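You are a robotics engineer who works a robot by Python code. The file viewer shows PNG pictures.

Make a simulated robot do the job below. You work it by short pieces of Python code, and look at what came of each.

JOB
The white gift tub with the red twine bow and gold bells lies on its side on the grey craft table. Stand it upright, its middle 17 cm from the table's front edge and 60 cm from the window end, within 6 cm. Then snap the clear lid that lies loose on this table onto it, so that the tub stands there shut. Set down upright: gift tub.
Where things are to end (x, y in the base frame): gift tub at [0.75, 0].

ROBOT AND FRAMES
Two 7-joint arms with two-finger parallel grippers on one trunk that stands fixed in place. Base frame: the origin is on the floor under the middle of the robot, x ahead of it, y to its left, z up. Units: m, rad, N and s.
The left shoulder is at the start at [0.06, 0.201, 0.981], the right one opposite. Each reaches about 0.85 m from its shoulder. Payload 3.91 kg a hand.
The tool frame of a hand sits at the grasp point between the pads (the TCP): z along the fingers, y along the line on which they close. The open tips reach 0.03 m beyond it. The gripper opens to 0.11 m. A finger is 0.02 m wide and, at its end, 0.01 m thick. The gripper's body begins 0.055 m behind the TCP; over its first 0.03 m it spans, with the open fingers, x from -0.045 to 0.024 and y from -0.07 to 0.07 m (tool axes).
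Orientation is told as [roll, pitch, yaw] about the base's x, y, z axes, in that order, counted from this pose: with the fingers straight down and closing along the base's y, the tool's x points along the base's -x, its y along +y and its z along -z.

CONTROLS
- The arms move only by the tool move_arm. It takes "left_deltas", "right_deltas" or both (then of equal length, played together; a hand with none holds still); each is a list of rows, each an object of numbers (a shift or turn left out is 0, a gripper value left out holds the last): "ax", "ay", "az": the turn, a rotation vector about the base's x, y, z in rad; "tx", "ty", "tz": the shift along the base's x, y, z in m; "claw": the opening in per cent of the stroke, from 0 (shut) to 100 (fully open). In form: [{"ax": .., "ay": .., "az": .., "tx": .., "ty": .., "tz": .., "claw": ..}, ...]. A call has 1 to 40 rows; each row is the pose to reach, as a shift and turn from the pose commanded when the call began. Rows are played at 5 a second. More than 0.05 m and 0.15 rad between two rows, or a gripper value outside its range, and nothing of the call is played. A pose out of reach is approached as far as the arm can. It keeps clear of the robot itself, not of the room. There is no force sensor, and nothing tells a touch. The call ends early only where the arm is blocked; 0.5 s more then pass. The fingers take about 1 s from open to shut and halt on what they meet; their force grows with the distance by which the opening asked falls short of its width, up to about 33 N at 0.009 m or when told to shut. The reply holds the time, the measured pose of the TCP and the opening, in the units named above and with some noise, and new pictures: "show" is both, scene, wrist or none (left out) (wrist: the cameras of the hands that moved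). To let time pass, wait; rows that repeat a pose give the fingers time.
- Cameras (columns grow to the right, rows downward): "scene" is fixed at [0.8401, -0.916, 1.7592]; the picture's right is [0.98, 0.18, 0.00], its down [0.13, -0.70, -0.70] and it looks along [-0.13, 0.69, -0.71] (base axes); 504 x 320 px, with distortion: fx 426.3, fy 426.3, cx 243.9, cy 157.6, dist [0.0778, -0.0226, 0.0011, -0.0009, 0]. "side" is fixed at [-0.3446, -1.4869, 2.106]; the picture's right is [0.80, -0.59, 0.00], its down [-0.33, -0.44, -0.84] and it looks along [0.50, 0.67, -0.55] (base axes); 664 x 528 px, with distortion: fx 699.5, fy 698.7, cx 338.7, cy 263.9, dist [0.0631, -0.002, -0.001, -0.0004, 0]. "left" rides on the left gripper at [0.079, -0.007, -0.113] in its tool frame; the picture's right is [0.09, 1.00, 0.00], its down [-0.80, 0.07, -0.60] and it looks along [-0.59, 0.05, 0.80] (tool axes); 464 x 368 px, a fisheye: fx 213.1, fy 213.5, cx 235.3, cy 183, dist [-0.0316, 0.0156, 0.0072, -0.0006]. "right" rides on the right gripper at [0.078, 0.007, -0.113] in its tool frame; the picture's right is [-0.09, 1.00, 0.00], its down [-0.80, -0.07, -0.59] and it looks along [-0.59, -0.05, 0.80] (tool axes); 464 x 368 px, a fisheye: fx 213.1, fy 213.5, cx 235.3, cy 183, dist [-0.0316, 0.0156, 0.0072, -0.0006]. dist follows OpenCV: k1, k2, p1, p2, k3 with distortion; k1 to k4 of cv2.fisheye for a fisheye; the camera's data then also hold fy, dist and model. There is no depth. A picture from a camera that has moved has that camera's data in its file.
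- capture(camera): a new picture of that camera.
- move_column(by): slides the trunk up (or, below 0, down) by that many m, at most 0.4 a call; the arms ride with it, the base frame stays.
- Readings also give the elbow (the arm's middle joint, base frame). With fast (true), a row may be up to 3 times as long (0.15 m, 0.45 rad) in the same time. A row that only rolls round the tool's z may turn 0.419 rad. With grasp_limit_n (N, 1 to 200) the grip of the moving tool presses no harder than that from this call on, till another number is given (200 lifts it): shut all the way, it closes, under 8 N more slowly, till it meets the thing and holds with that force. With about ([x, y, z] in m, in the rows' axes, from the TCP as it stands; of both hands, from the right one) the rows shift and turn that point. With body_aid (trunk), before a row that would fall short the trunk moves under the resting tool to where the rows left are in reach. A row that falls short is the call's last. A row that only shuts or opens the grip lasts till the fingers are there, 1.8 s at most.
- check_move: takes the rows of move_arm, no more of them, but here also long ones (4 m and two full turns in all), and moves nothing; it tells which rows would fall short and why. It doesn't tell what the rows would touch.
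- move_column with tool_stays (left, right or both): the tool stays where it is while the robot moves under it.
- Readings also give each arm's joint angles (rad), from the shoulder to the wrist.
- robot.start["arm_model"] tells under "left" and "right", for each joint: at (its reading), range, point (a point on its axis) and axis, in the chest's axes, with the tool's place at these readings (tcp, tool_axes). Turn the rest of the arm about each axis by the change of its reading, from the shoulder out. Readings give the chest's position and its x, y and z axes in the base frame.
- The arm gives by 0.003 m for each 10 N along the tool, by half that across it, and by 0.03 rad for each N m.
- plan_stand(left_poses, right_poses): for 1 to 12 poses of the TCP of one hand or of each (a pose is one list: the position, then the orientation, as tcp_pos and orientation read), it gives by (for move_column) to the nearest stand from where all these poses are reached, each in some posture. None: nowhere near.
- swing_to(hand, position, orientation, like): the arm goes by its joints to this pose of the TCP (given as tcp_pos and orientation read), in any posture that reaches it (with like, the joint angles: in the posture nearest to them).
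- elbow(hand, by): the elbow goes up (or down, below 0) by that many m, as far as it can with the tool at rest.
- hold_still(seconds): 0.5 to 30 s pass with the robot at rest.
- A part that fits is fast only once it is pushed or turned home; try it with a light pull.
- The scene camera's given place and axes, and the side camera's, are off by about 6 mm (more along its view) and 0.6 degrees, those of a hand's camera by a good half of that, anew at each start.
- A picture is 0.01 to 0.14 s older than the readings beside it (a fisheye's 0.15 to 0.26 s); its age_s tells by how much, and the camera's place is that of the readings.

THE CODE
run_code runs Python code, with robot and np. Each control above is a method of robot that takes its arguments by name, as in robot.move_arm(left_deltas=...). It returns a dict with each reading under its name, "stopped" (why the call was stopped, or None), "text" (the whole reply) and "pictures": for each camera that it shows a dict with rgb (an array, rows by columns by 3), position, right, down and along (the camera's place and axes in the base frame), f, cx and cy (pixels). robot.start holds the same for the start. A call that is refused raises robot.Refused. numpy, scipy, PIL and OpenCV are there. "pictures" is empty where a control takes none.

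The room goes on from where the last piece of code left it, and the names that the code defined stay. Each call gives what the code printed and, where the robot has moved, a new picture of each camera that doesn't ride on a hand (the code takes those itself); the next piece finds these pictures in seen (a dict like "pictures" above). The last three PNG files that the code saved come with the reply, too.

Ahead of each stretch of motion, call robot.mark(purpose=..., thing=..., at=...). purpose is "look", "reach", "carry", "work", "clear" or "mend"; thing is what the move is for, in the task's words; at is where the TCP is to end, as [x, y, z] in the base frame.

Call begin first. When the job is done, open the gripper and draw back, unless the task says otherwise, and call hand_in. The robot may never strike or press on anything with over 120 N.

Request:
begin()

```text
The code runs in /workdir/runs/start0.
t: 0.0
left_tcp_pos: [0.504, 0.2302, 1.054]
left_orientation: [-0.001, 0.001, 0.0]
left_finger_gap: 0.1099
left_joint angles: [-0.166, 0.417, -0.019, 1.272, -0.339, 1.508, 0.18]
left_elbow: [0.1943, 0.2859, 1.2806]
right_tcp_pos: [0.5104, -0.2233, 1.0235]
right_orientation: [-0.001, -0.001, -0.001]
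right_finger_gap: 0.1097
right_joint angles: [-0.44, 0.483, -0.456, 1.323, -0.145, 1.388, 0.056]
right_elbow: [0.2021, -0.2404, 1.2862]
trunk travel left (down, up): [-0.425, 0.165]
chest position: [0.0014, 0.0003, 0.9811]
chest axes: [[1.0, 0.0, -0.0021], [0.0, 1.0, -0.0001], [0.0021, 0.0001, 1.0]]
at 0 s; pictures: scene, side
```

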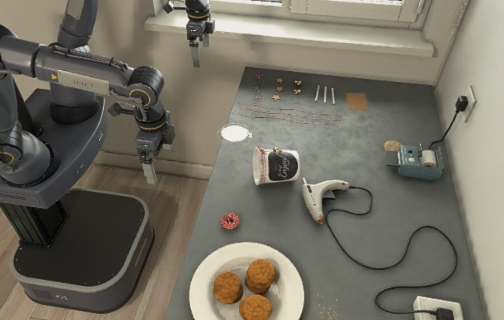

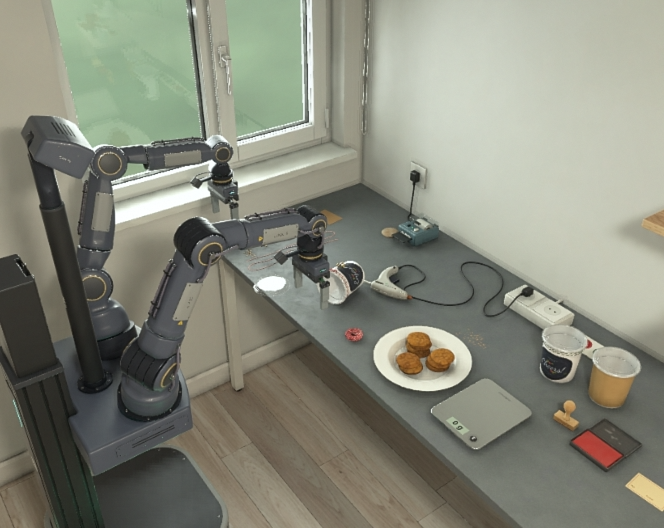

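```python
import cv2, json
from PIL import Image
S=robot.start
print(S.keys())
print(S['arm_model'])
def save(rgb,name,box=None,z=1):
    im=Image.fromarray(np.asarray(rgb).astype(np.uint8))
    if box: im=im.crop(box)
    if z!=1: im=im.resize((int(im.width*z),int(im.height*z)),Image.BICUBIC)
    im.save(name)
P0=S['pictures']
for k,v in P0.items(): print(k,{a:b for a,b in v.items() if a!='rgb'})
save(P0['scene']['rgb'],'a.png',(190,90,370,250),6)
save(P0['side']['rgb'],'b.png',(235,230,425,360),6)
L0=robot.capture(camera='left'); R0=robot.capture(camera='right')
print(L0.keys(), L0['text'])
im=np.hstack([L0['pictures']['left']['rgb'],R0['pictures']['right']['rgb']])
save(im,'c.png',None,2)
```

```text
dict_keys(['stopped', 'text', 't', 'left_tcp_pos', 'left_orientation', 'left_finger_gap', 'left_joint angles', 'left_elbow', 'right_tcp_pos', 'right_orientation', 'right_finger_gap', 'right_joint angles', 'right_elbow', 'trunk travel left (down, up)', 'chest position', 'chest axes', 'pictures', 'arm_model'])
{'left': {'at': [-0.16633, 0.41661, -0.01902, 1.27287, -0.33912, 1.50884, 0.17942], 'range': [[-2.25147, 2.25147], [-1.46608, 2.05949], [-2.56563, 2.56563], [0.03491, 2.6529], [-2.86234, 2.86234], [-2.00713, 2.00713], [-3.00197, 3.00197]], 'point': [[0.0583, 0.1461, -0.1508], [0.058, 0.2013, 0.0004], [0.0983, 0.2267, 0.0899], [0.1923, 0.286, 0.2988], [0.2903, 0.2682, 0.2929], [0.4987, 0.2304, 0.2804], [0.499, 0.2304, 0.2104]], 'axis': [[-0.0019, 0.3428, 0.9394], [0.1663, 0.9264, -0.3377], [-0.3973, -0.2505, -0.8829], [0.1491, 0.9316, -0.3315], [-0.9822, 0.1782, 0.0589], [0.1785, 0.9839, 0.0007], [-0.0031, -0.0001, 1.0]], 'slides': [False, False, False, False, False, False, False], 'tcp': [0.4994, 0.2304, 0.0754], 'tool_axes': [[-1.0, 0.0, -0.0031], [0.0, 1.0, 0.0001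], [0.0031, 0.0001, -1.0]]}, 'right': {'at': [-0.43947, 0.48415, -0.45518, 1.32261, -0.14556, 1.38823, 0.05603], 'range': [[-2.25147, 2.25147], [-1.46608, 2.05949], [-2.56563, 2.56563], [0.03491, 2.6529], [-2.86234, 2.86234], [-2.00713, 2.00713], [-3.00197, 3.00197]], 'point': [[0.0583, -0.1463, -0.1509], [0.058, -0.2015, 0.0003], [0.1005, -0.2134, 0.0916], [0.1997, -0.2413, 0.3046], [0.2978, -0.2357, 0.2869], [0.5063, -0.2239, 0.2492], [0.5066, -0.2238, 0.1792]], 'axis': [[0.0019, 0.343, -0.9394], [-0.4261, 0.8501, 0.3095], [0.4194, -0.1176, 0.9002], [-0.0302, 0.9892, 0.1433], [0.9826, 0.0557, -0.1775], [-0.0565, 0.9984, 0.0006], [0.0041, 0.0008, -1.0]], 'slides': [False, False, False, False, False, False, False], 'tcp': [0.5071, -0.2237, 0.0442], 'tool_axes': [[-1.0, -0.0005, -0.0041], [-0.0005, 1.0, 0.0008], [0.0041, 0.0008, -1.0]]}}
scene {'position': array([ 0.8401, -0.916 ,  1.7592]), 'right': array([0.9841, 0.1777, 0.    ]), 'down': array([ 0.126, -0.698, -0.705]), 'along': array([-0.1252,  0.6938, -0.7092]), 'f': 426.3, 'cx': 243.9, 'cy': 157.6, 'fy': 426.3, 'dist': array([ 0.0778, -0.0226,  0.0011, -0.0009,  0.    ]), 'model': 'radial', 'age_s': 0.08}
right {'position': array([ 0.4321, -0.2171,  1.136 ]), 'right': array([0.0858, 0.9964, 0.0017]), 'down': array([ 0.8014, -0.07  ,  0.5941]), 'along': array([ 0.592 , -0.0495, -0.8044]), 'f': 213.1, 'cx': 235.3, 'cy': 183.0, 'fy': 213.5, 'dist': array([-0.0316,  0.0156,  0.0072, -0.0006]), 'model': 'fisheye', 'age_s': 0.232}
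left {'position': array([0.4251, 0.2248, 1.1672]), 'right': array([-8.750e-02,  9.961e-01,  6.000e-04]), 'down': array([0.8019, 0.07  , 0.5934]), 'along': array([ 0.5911,  0.0524, -0.8049]), 'f': 213.1, 'cx': 235.3, 'cy': 183.0, 'fy': 213.5, 'dist': array([-0.0316,  0.0156,  0.0072, -0.0006]), 'model': 'fisheye', 'age_s': 0.174}
side {'position': array([-0.3446, -1.4869,  2.106 ]), 'right': array([ 0.8042, -0.5944,  0.    ]), 'down': array([-0.3257, -0.4407, -0.8365]), 'along': array([ 0.4972,  0.6727, -0.548 ]), 'f': 699.5, 'cx': 338.7, 'cy': 263.9, 'fy': 698.7, 'dist': array([ 0.0631, -0.002 , -0.001 , -0.0004,  0.    ]), 'model': 'radial', 'age_s': 0.062}
dict_keys(['stopped', 'text', 'taken', 'pictures']) taken
at 0 s; pictures: a.png, b.png, c.png
```

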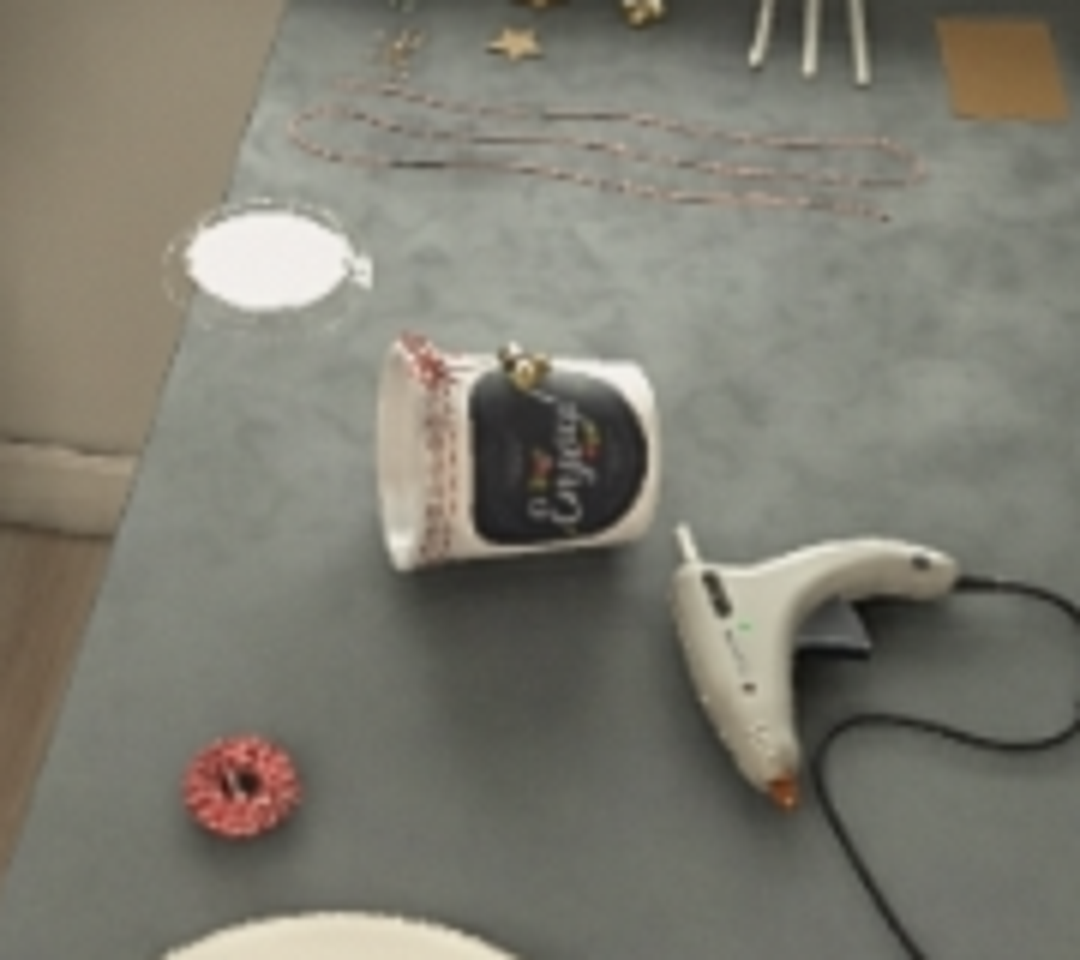

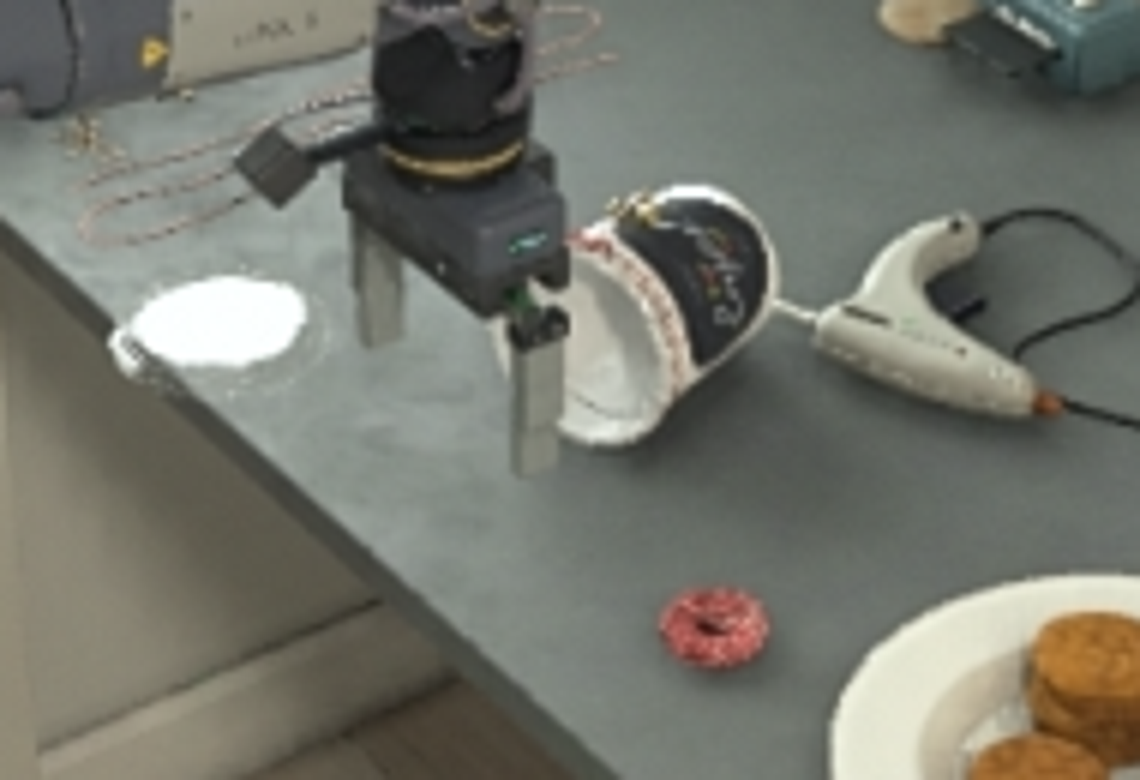

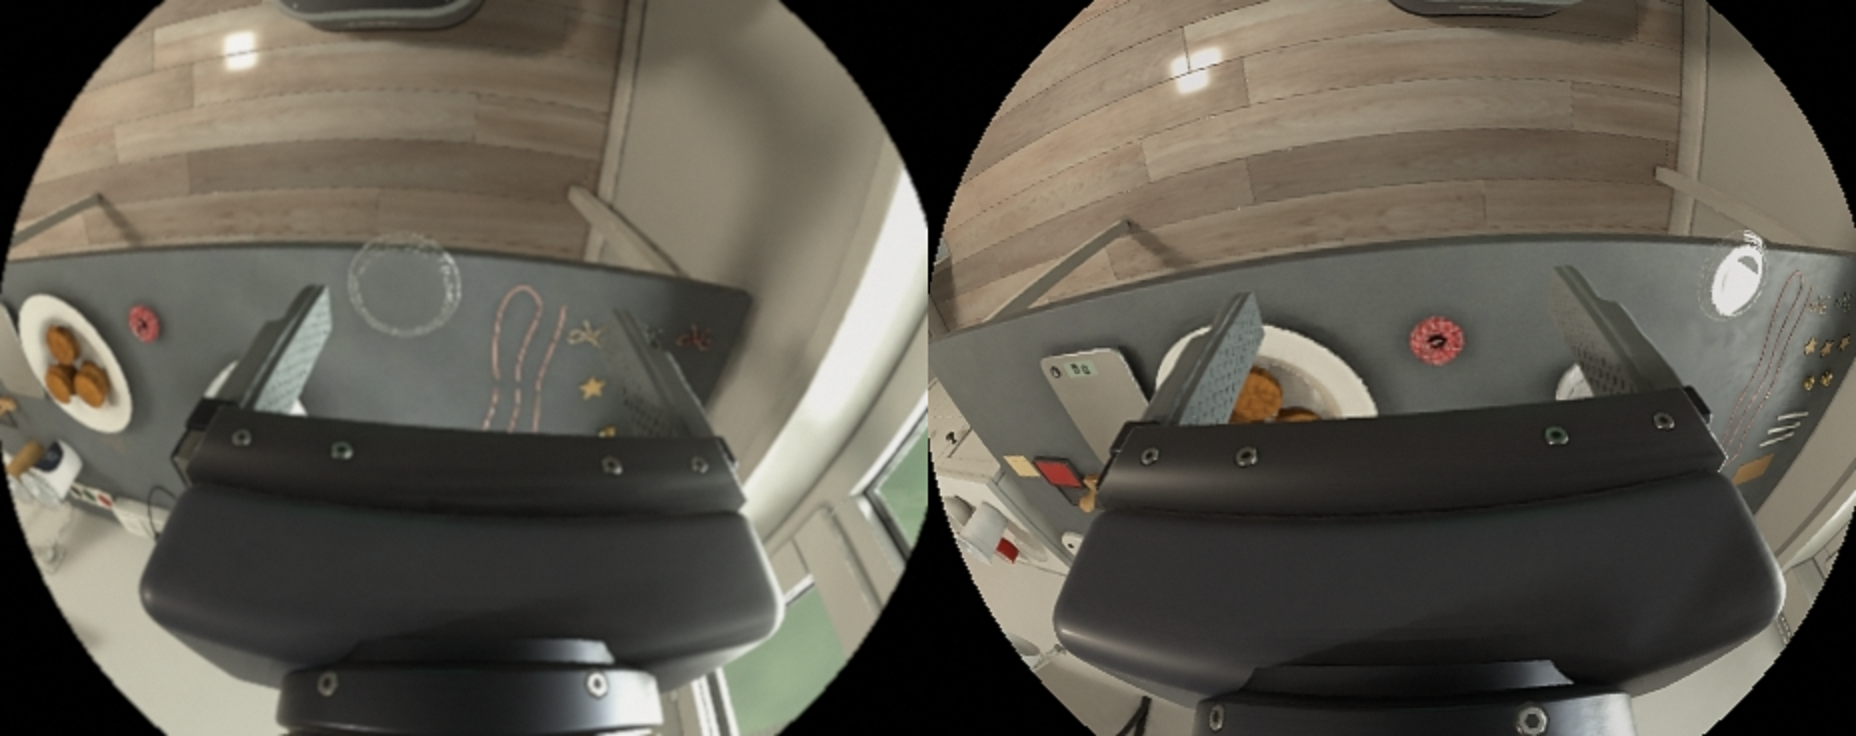

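```python
from scipy.spatial.transform import Rotation as Rot
from scipy.optimize import least_squares
def KD(c): return np.array([[c['f'],0,c['cx']],[0,c.get('fy',c['f']),c['cy']],[0,0,1.]]),np.array(c['dist'],float)
def Rc(c):
    R=np.array([c['right'],c['down'],c['along']],float)
    U,_,V=np.linalg.svd(R); return U@V
def ray(c,uv):
    K,D=KD(c); p=np.array(uv,float).reshape(-1,1,2)
    n=(cv2.fisheye.undistortPoints(p,K,D) if c['model']=='fisheye' else cv2.undistortPoints(p,K,D)).reshape(-1,2)
    d=np.c_[n,np.ones(len(n))]@Rc(c); d/=np.linalg.norm(d,axis=1)[:,None]
    return d if np.ndim(uv)>1 else d[0]
def proj(c,P):
    K,D=KD(c); Q=(np.atleast_2d(P)-c['position'])@Rc(c).T
    if c['model']=='fisheye':
        r=np.hypot(Q[:,0],Q[:,1]); th=np.arctan2(r,Q[:,2]); td=th*(1+D[0]*th**2+D[1]*th**4+D[2]*th**6+D[3]*th**8)
        s=td/np.maximum(r,1e-9); uv=np.c_[K[0,0]*Q[:,0]*s+K[0,2],K[1,1]*Q[:,1]*s+K[1,2]]
    else: uv=cv2.projectPoints(Q.reshape(-1,1,3),np.zeros(3),np.zeros(3),K,D)[0].reshape(-1,2)
    return uv if np.ndim(P)>1 else uv[0]
def onz(c,uv,z):
    d=ray(c,uv); t=(z-c['position'][2])/d[...,2]; return c['position']+d*t[...,None]
def tri(obs):
    A=np.zeros((3,3));b=np.zeros(3)
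    for c,uv in obs:
        d=ray(c,uv);M=np.eye(3)-np.outer(d,d);A+=M;b+=M@c['position']
    p=np.linalg.solve(A,b); return p,[np.round(proj(c,p)-uv,1) for c,uv in obs]
def avg(cam,n=8):
    ps=[robot.capture(camera=cam)['pictures'][cam] for i in range(n)]
    c=dict(ps[-1]); c['rgb']=np.mean([p['rgb'].astype(float) for p in ps],0)
    for k in ['position','right','down','along']: c[k]=np.mean([p[k] for p in ps],0)
    return c
def zoom(c,box,z,name=None,pts=None,gain=None,grid=10,lines=None):
    x0,y0,x1,y1=box
    a=np.asarray(c['rgb'],float)[y0:y1,x0:x1]
    if gain: a=(a-gain[0])*255/(gain[1]-gain[0])
    a=cv2.resize(a,None,fx=z,fy=z,interpolation=cv2.INTER_CUBIC).clip(0,255).astype(np.uint8).copy()
    T=lambda u,v:(int(round((u-x0+.5)*z-.5)),int(round((v-y0+.5)*z-.5)))
    for u in range(-(-x0//grid)*grid,x1,grid):
        X=T(u,0)[0]; cv2.line(a,(X,0),(X,8),(255,255,0),1); cv2.putText(a,str(u),(X-12,20),0,.4,(255,255,0),1)
    for v in range(-(-y0//grid)*grid,y1,grid):
        Y=T(0,v)[1]; cv2.line(a,(0,Y),(8,Y),(255,255,0),1); cv2.putText(a,str(v),(10,Y+4),0,.4,(255,255,0),1)
    if pts is not None:
        for p in pts: cv2.circle(a,T(*p),1,(0,255,0),-1)
    if lines is not None:
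        for L,col in lines:
            for p in L: cv2.circle(a,T(*p),1,col,-1)
    if name: Image.fromarray(a).save(name)
    return a
C={k:avg(k) for k in ['scene','side','left','right']}
# common features
print('twine ball',tri([(C['scene'],(230.1,220.6)),(C['side'],(353.8,334)),(C['left'],(72,162)),(C['right'],(254.4,170.5))]))
print('lid',tri([(C['scene'],(234.3,133)),(C['side'],(270.5,283.3)),(C['left'],(202,142)),(C['right'],(404,140))]))
print('star',tri([(C['scene'],(275.5,97)),(C['left'],(296,194)),(C['right'],(441,172.5))]))
zoom(C['left'],(160,100,250,185),12,'a.png',gain=(60,190))
zoom(C['scene'],(210,110,320,200),10,'b.png')
zoom(C['side'],(240,245,380,320),9,'c.png')
```

```text
twine ball (array([ 0.67404909, -0.19598576,  0.77204078]), [array([ 1.4, -2.6]), array([2.1, 1.3]), array([-1., -3.]), array([1. , 0.9])])
lid (array([0.61070019, 0.17306735, 0.7730499 ]), [array([ 0.3, -2.4]), array([2.4, 2.4]), array([-0. , -2.6]), array([1.4, 0.8])])
star (array([0.72527971, 0.40042721, 0.77051564]), [array([ 0.1, -1.3]), array([-0.1, -3.8]), array([-0.9,  2.3])])
at 0 s; pictures: a.png, b.png, c.png
```

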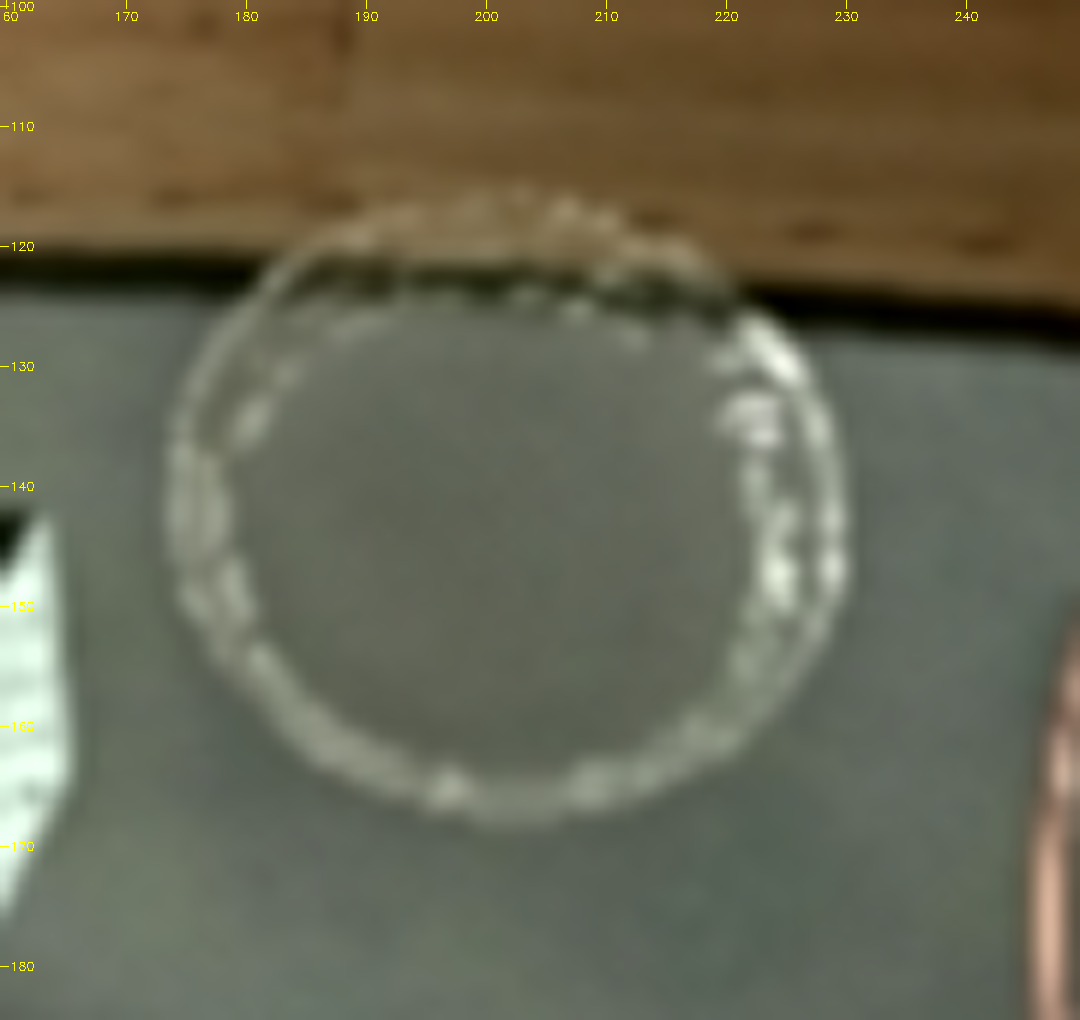

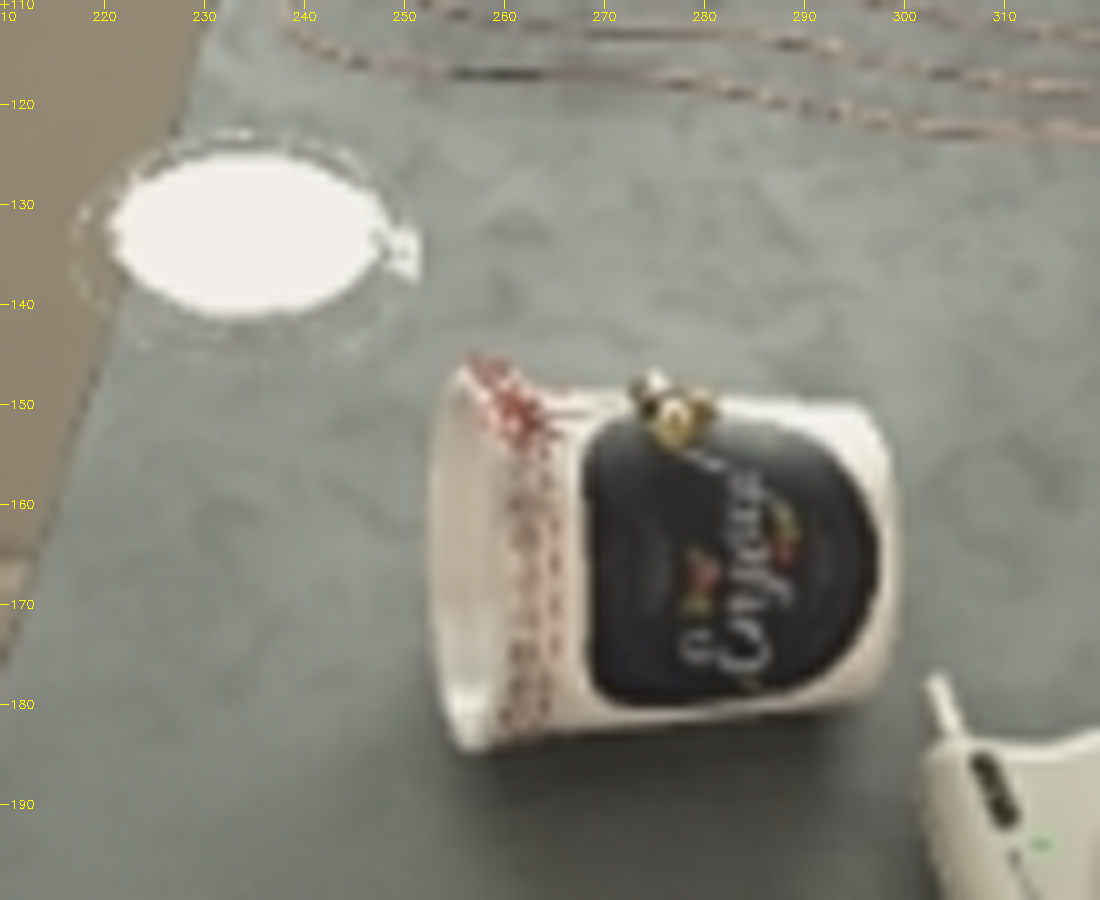

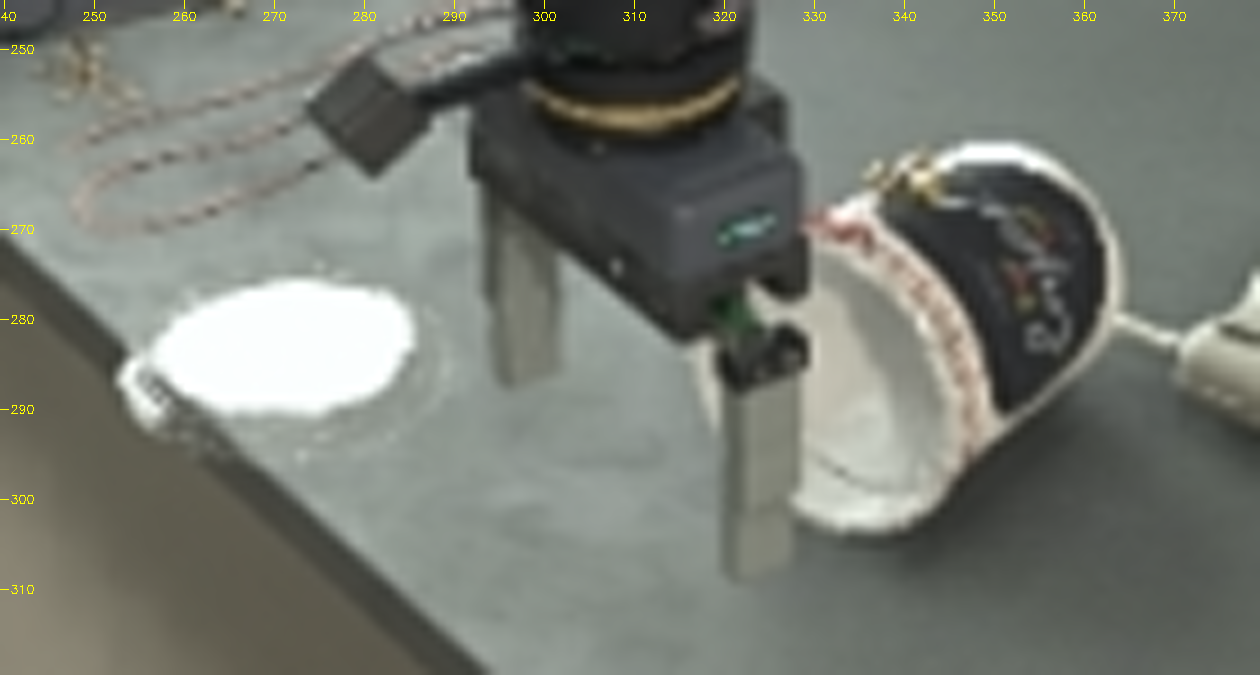

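```python
zoom(C['scene'],(235,55,385,130),8,'a.png')
zoom(C['left'],(220,120,390,235),7,'b.png')
zoom(C['right'],(360,100,464,250),7,'c.png')
```

```text
at 0 s; pictures: a.png, b.png, c.png
```

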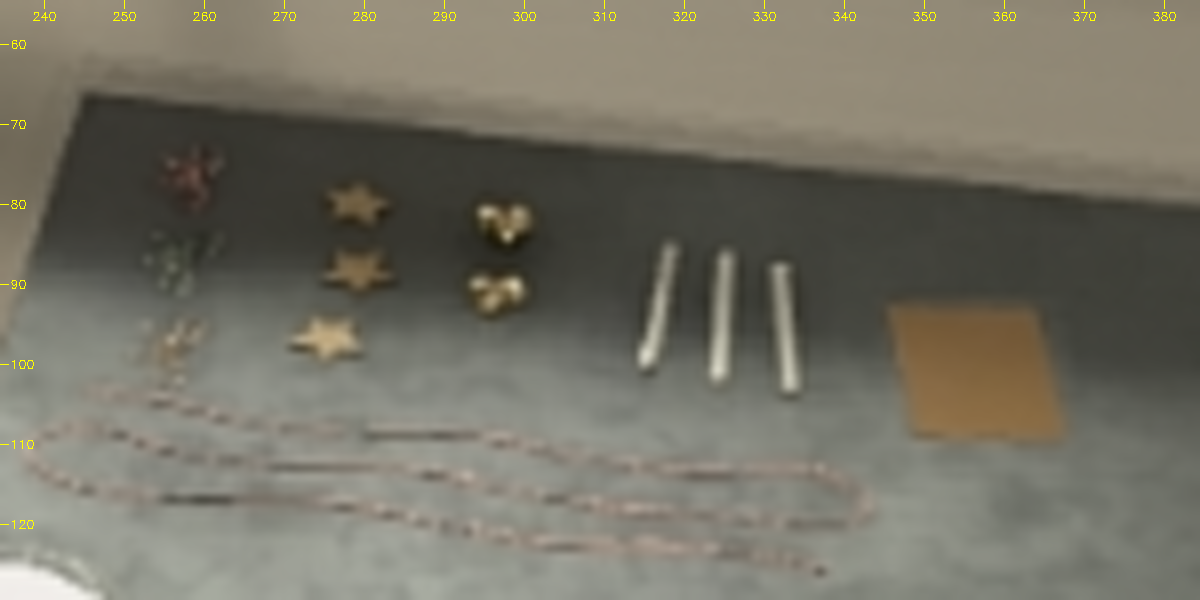

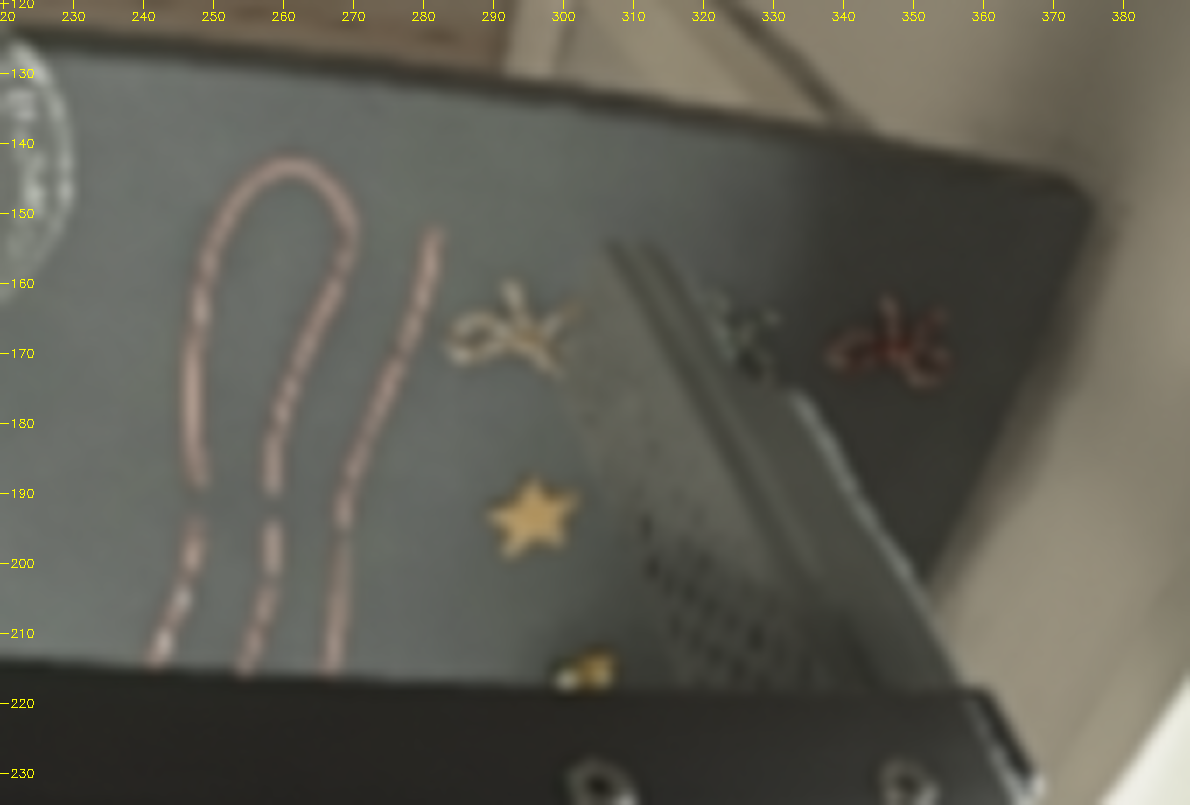

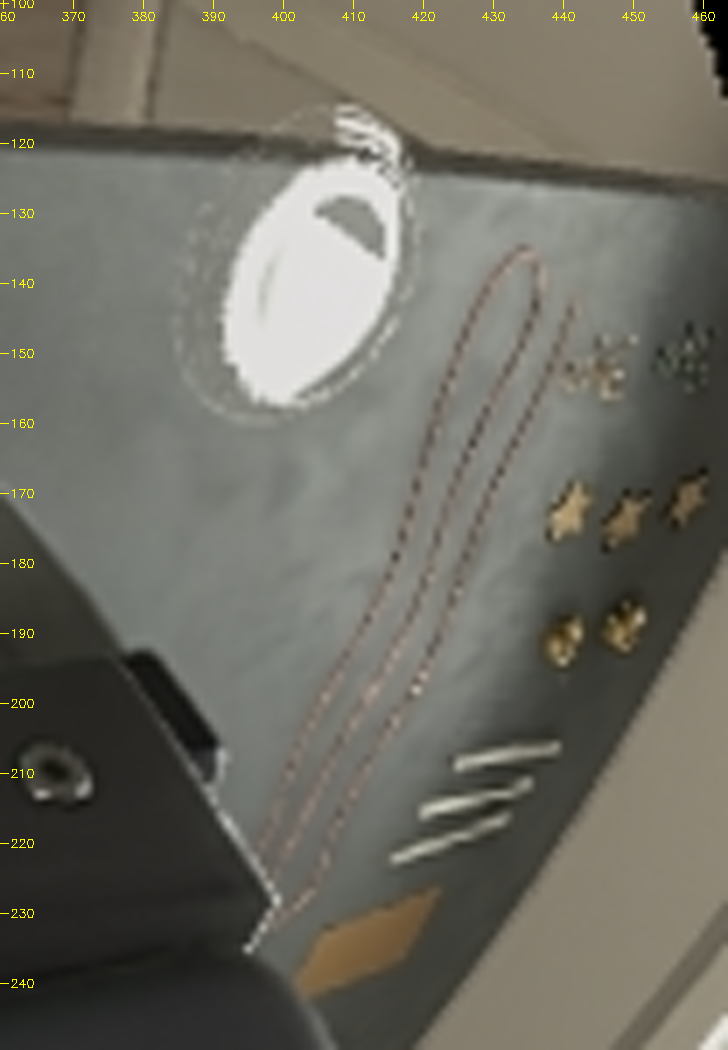

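```python
zoom(C['side'],(525,310,655,420),9,'a.png')
zoom(C['side'],(200,170,520,460),4,'b.png',grid=20)
zoom(C['scene'],(150,160,400,320),5,'c.png',grid=20)
```

```text
at 0 s; pictures: a.png, b.png, c.png
```

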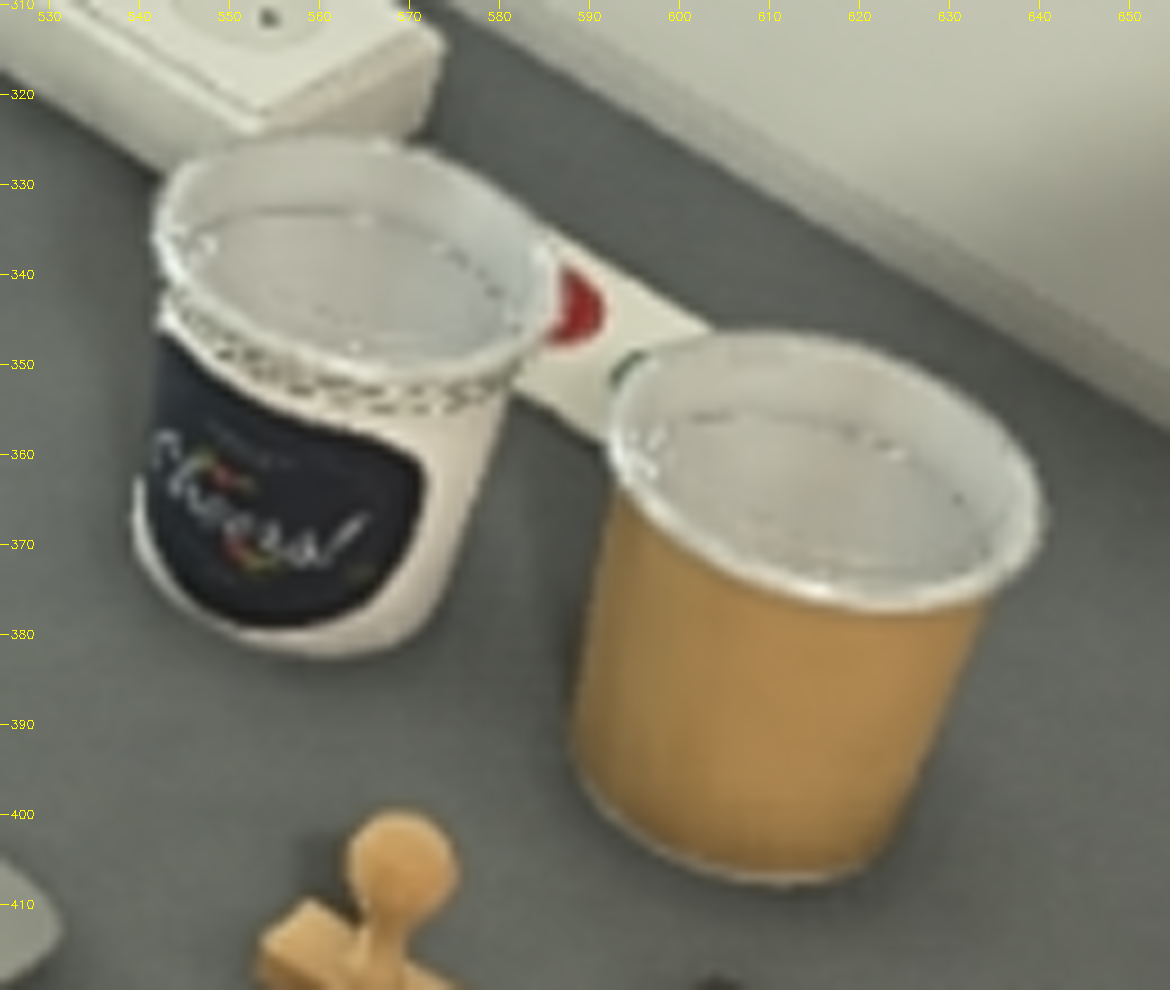

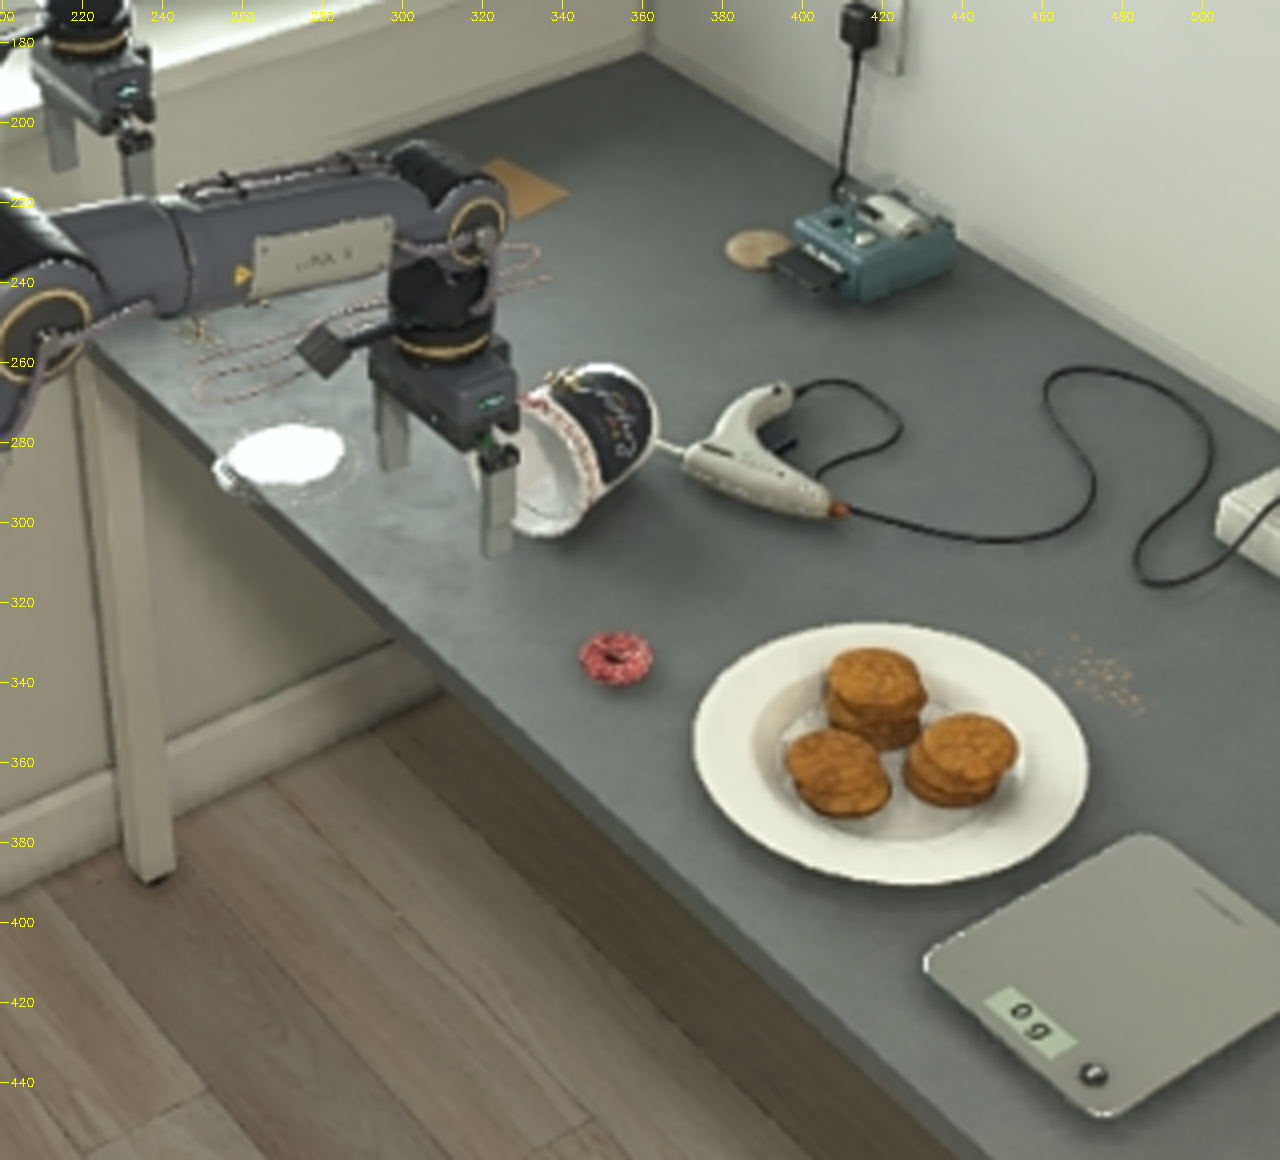

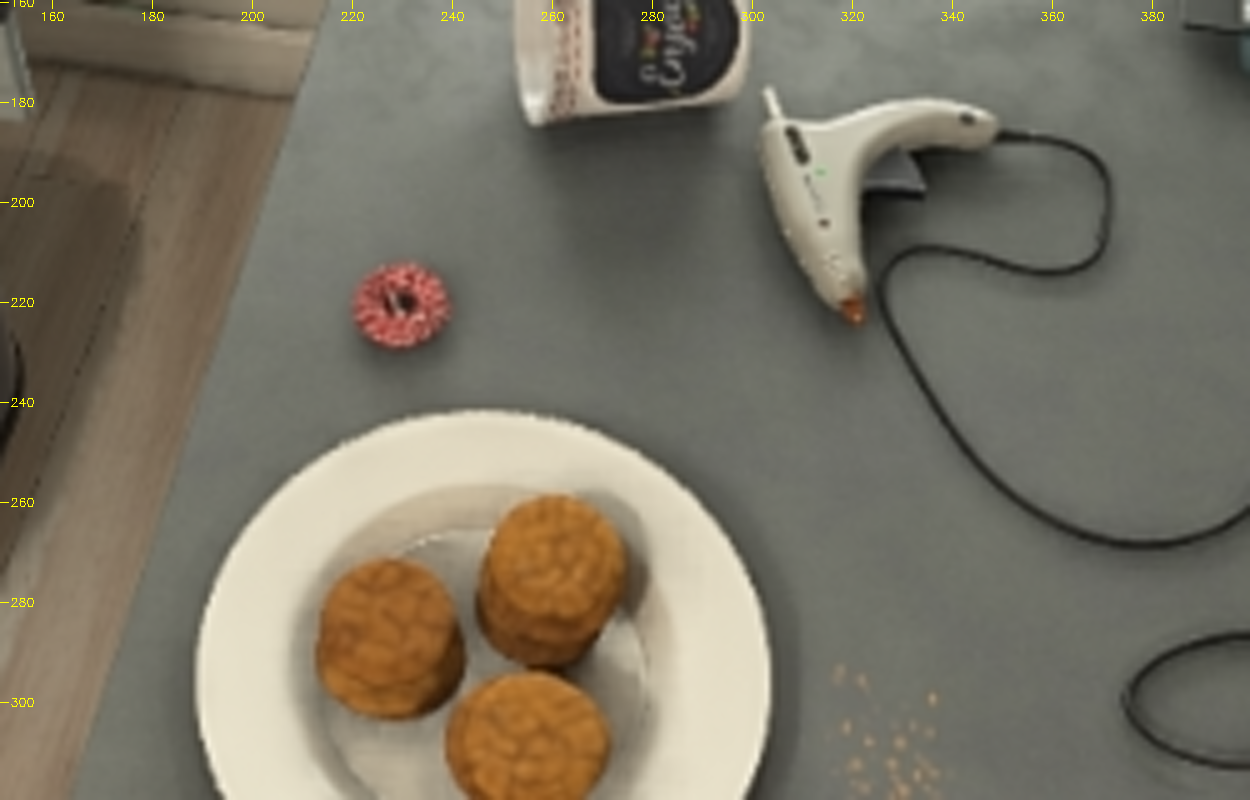

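```python
def toolR(o): return Rot.from_euler('xyz',o).as_matrix()@np.diag([-1.,1,-1])
def pose(r,h): return np.array(r[h+'_tcp_pos']),toolR(r[h+'_orientation'])
def tips(p,R,gap):
    out=[]
    for s in (-1,1):
        for x in (-.01,.01):
            for y in (gap/2,gap/2+.01):
                out.append(p+R@np.array([x,s*y,.03]))
    return np.array(out)
TL=tips(*pose(S,'left'),.11);TR=tips(*pose(S,'right'),.11)
a=zoom(C['scene'],(130,130,180,195),10,pts=proj(C['scene'],TR))
b=zoom(C['scene'],(175,10,225,75),10,pts=proj(C['scene'],TL))
c=zoom(C['side'],(285,255,335,320),10,pts=proj(C['side'],TR))
Image.fromarray(np.hstack([a,b,c])).save('a.png')
a=zoom(C['left'],(130,130,190,190),8,pts=proj(C['left'],TL));b=zoom(C['left'],(290,130,350,190),8,pts=proj(C['left'],TL))
c=zoom(C['right'],(130,120,190,180),8,pts=proj(C['right'],TR));d=zoom(C['right'],(290,120,350,180),8,pts=proj(C['right'],TR))
Image.fromarray(np.vstack([np.hstack([a,b]),np.hstack([c,d])])).save('b.png')
E=np.array([[.58,y,.765] for y in np.arange(-1,.601,.02)]+[[x,.6,.765] for x in np.arange(.58,1.3,.02)])
ims=[zoom(C[k],(0,0,464,320),2,pts=proj(C[k],E),grid=40) for k in ['scene','left','right']]+[zoom(C['side'],(150,170,614,490),2,pts=proj(C['side'],E),grid=40)]
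Image.fromarray(np.vstack([np.hstack(ims[:2]),np.hstack(ims[2:])])).save('c.png')
```

```text
at 0 s; pictures: a.png, b.png, c.png
```

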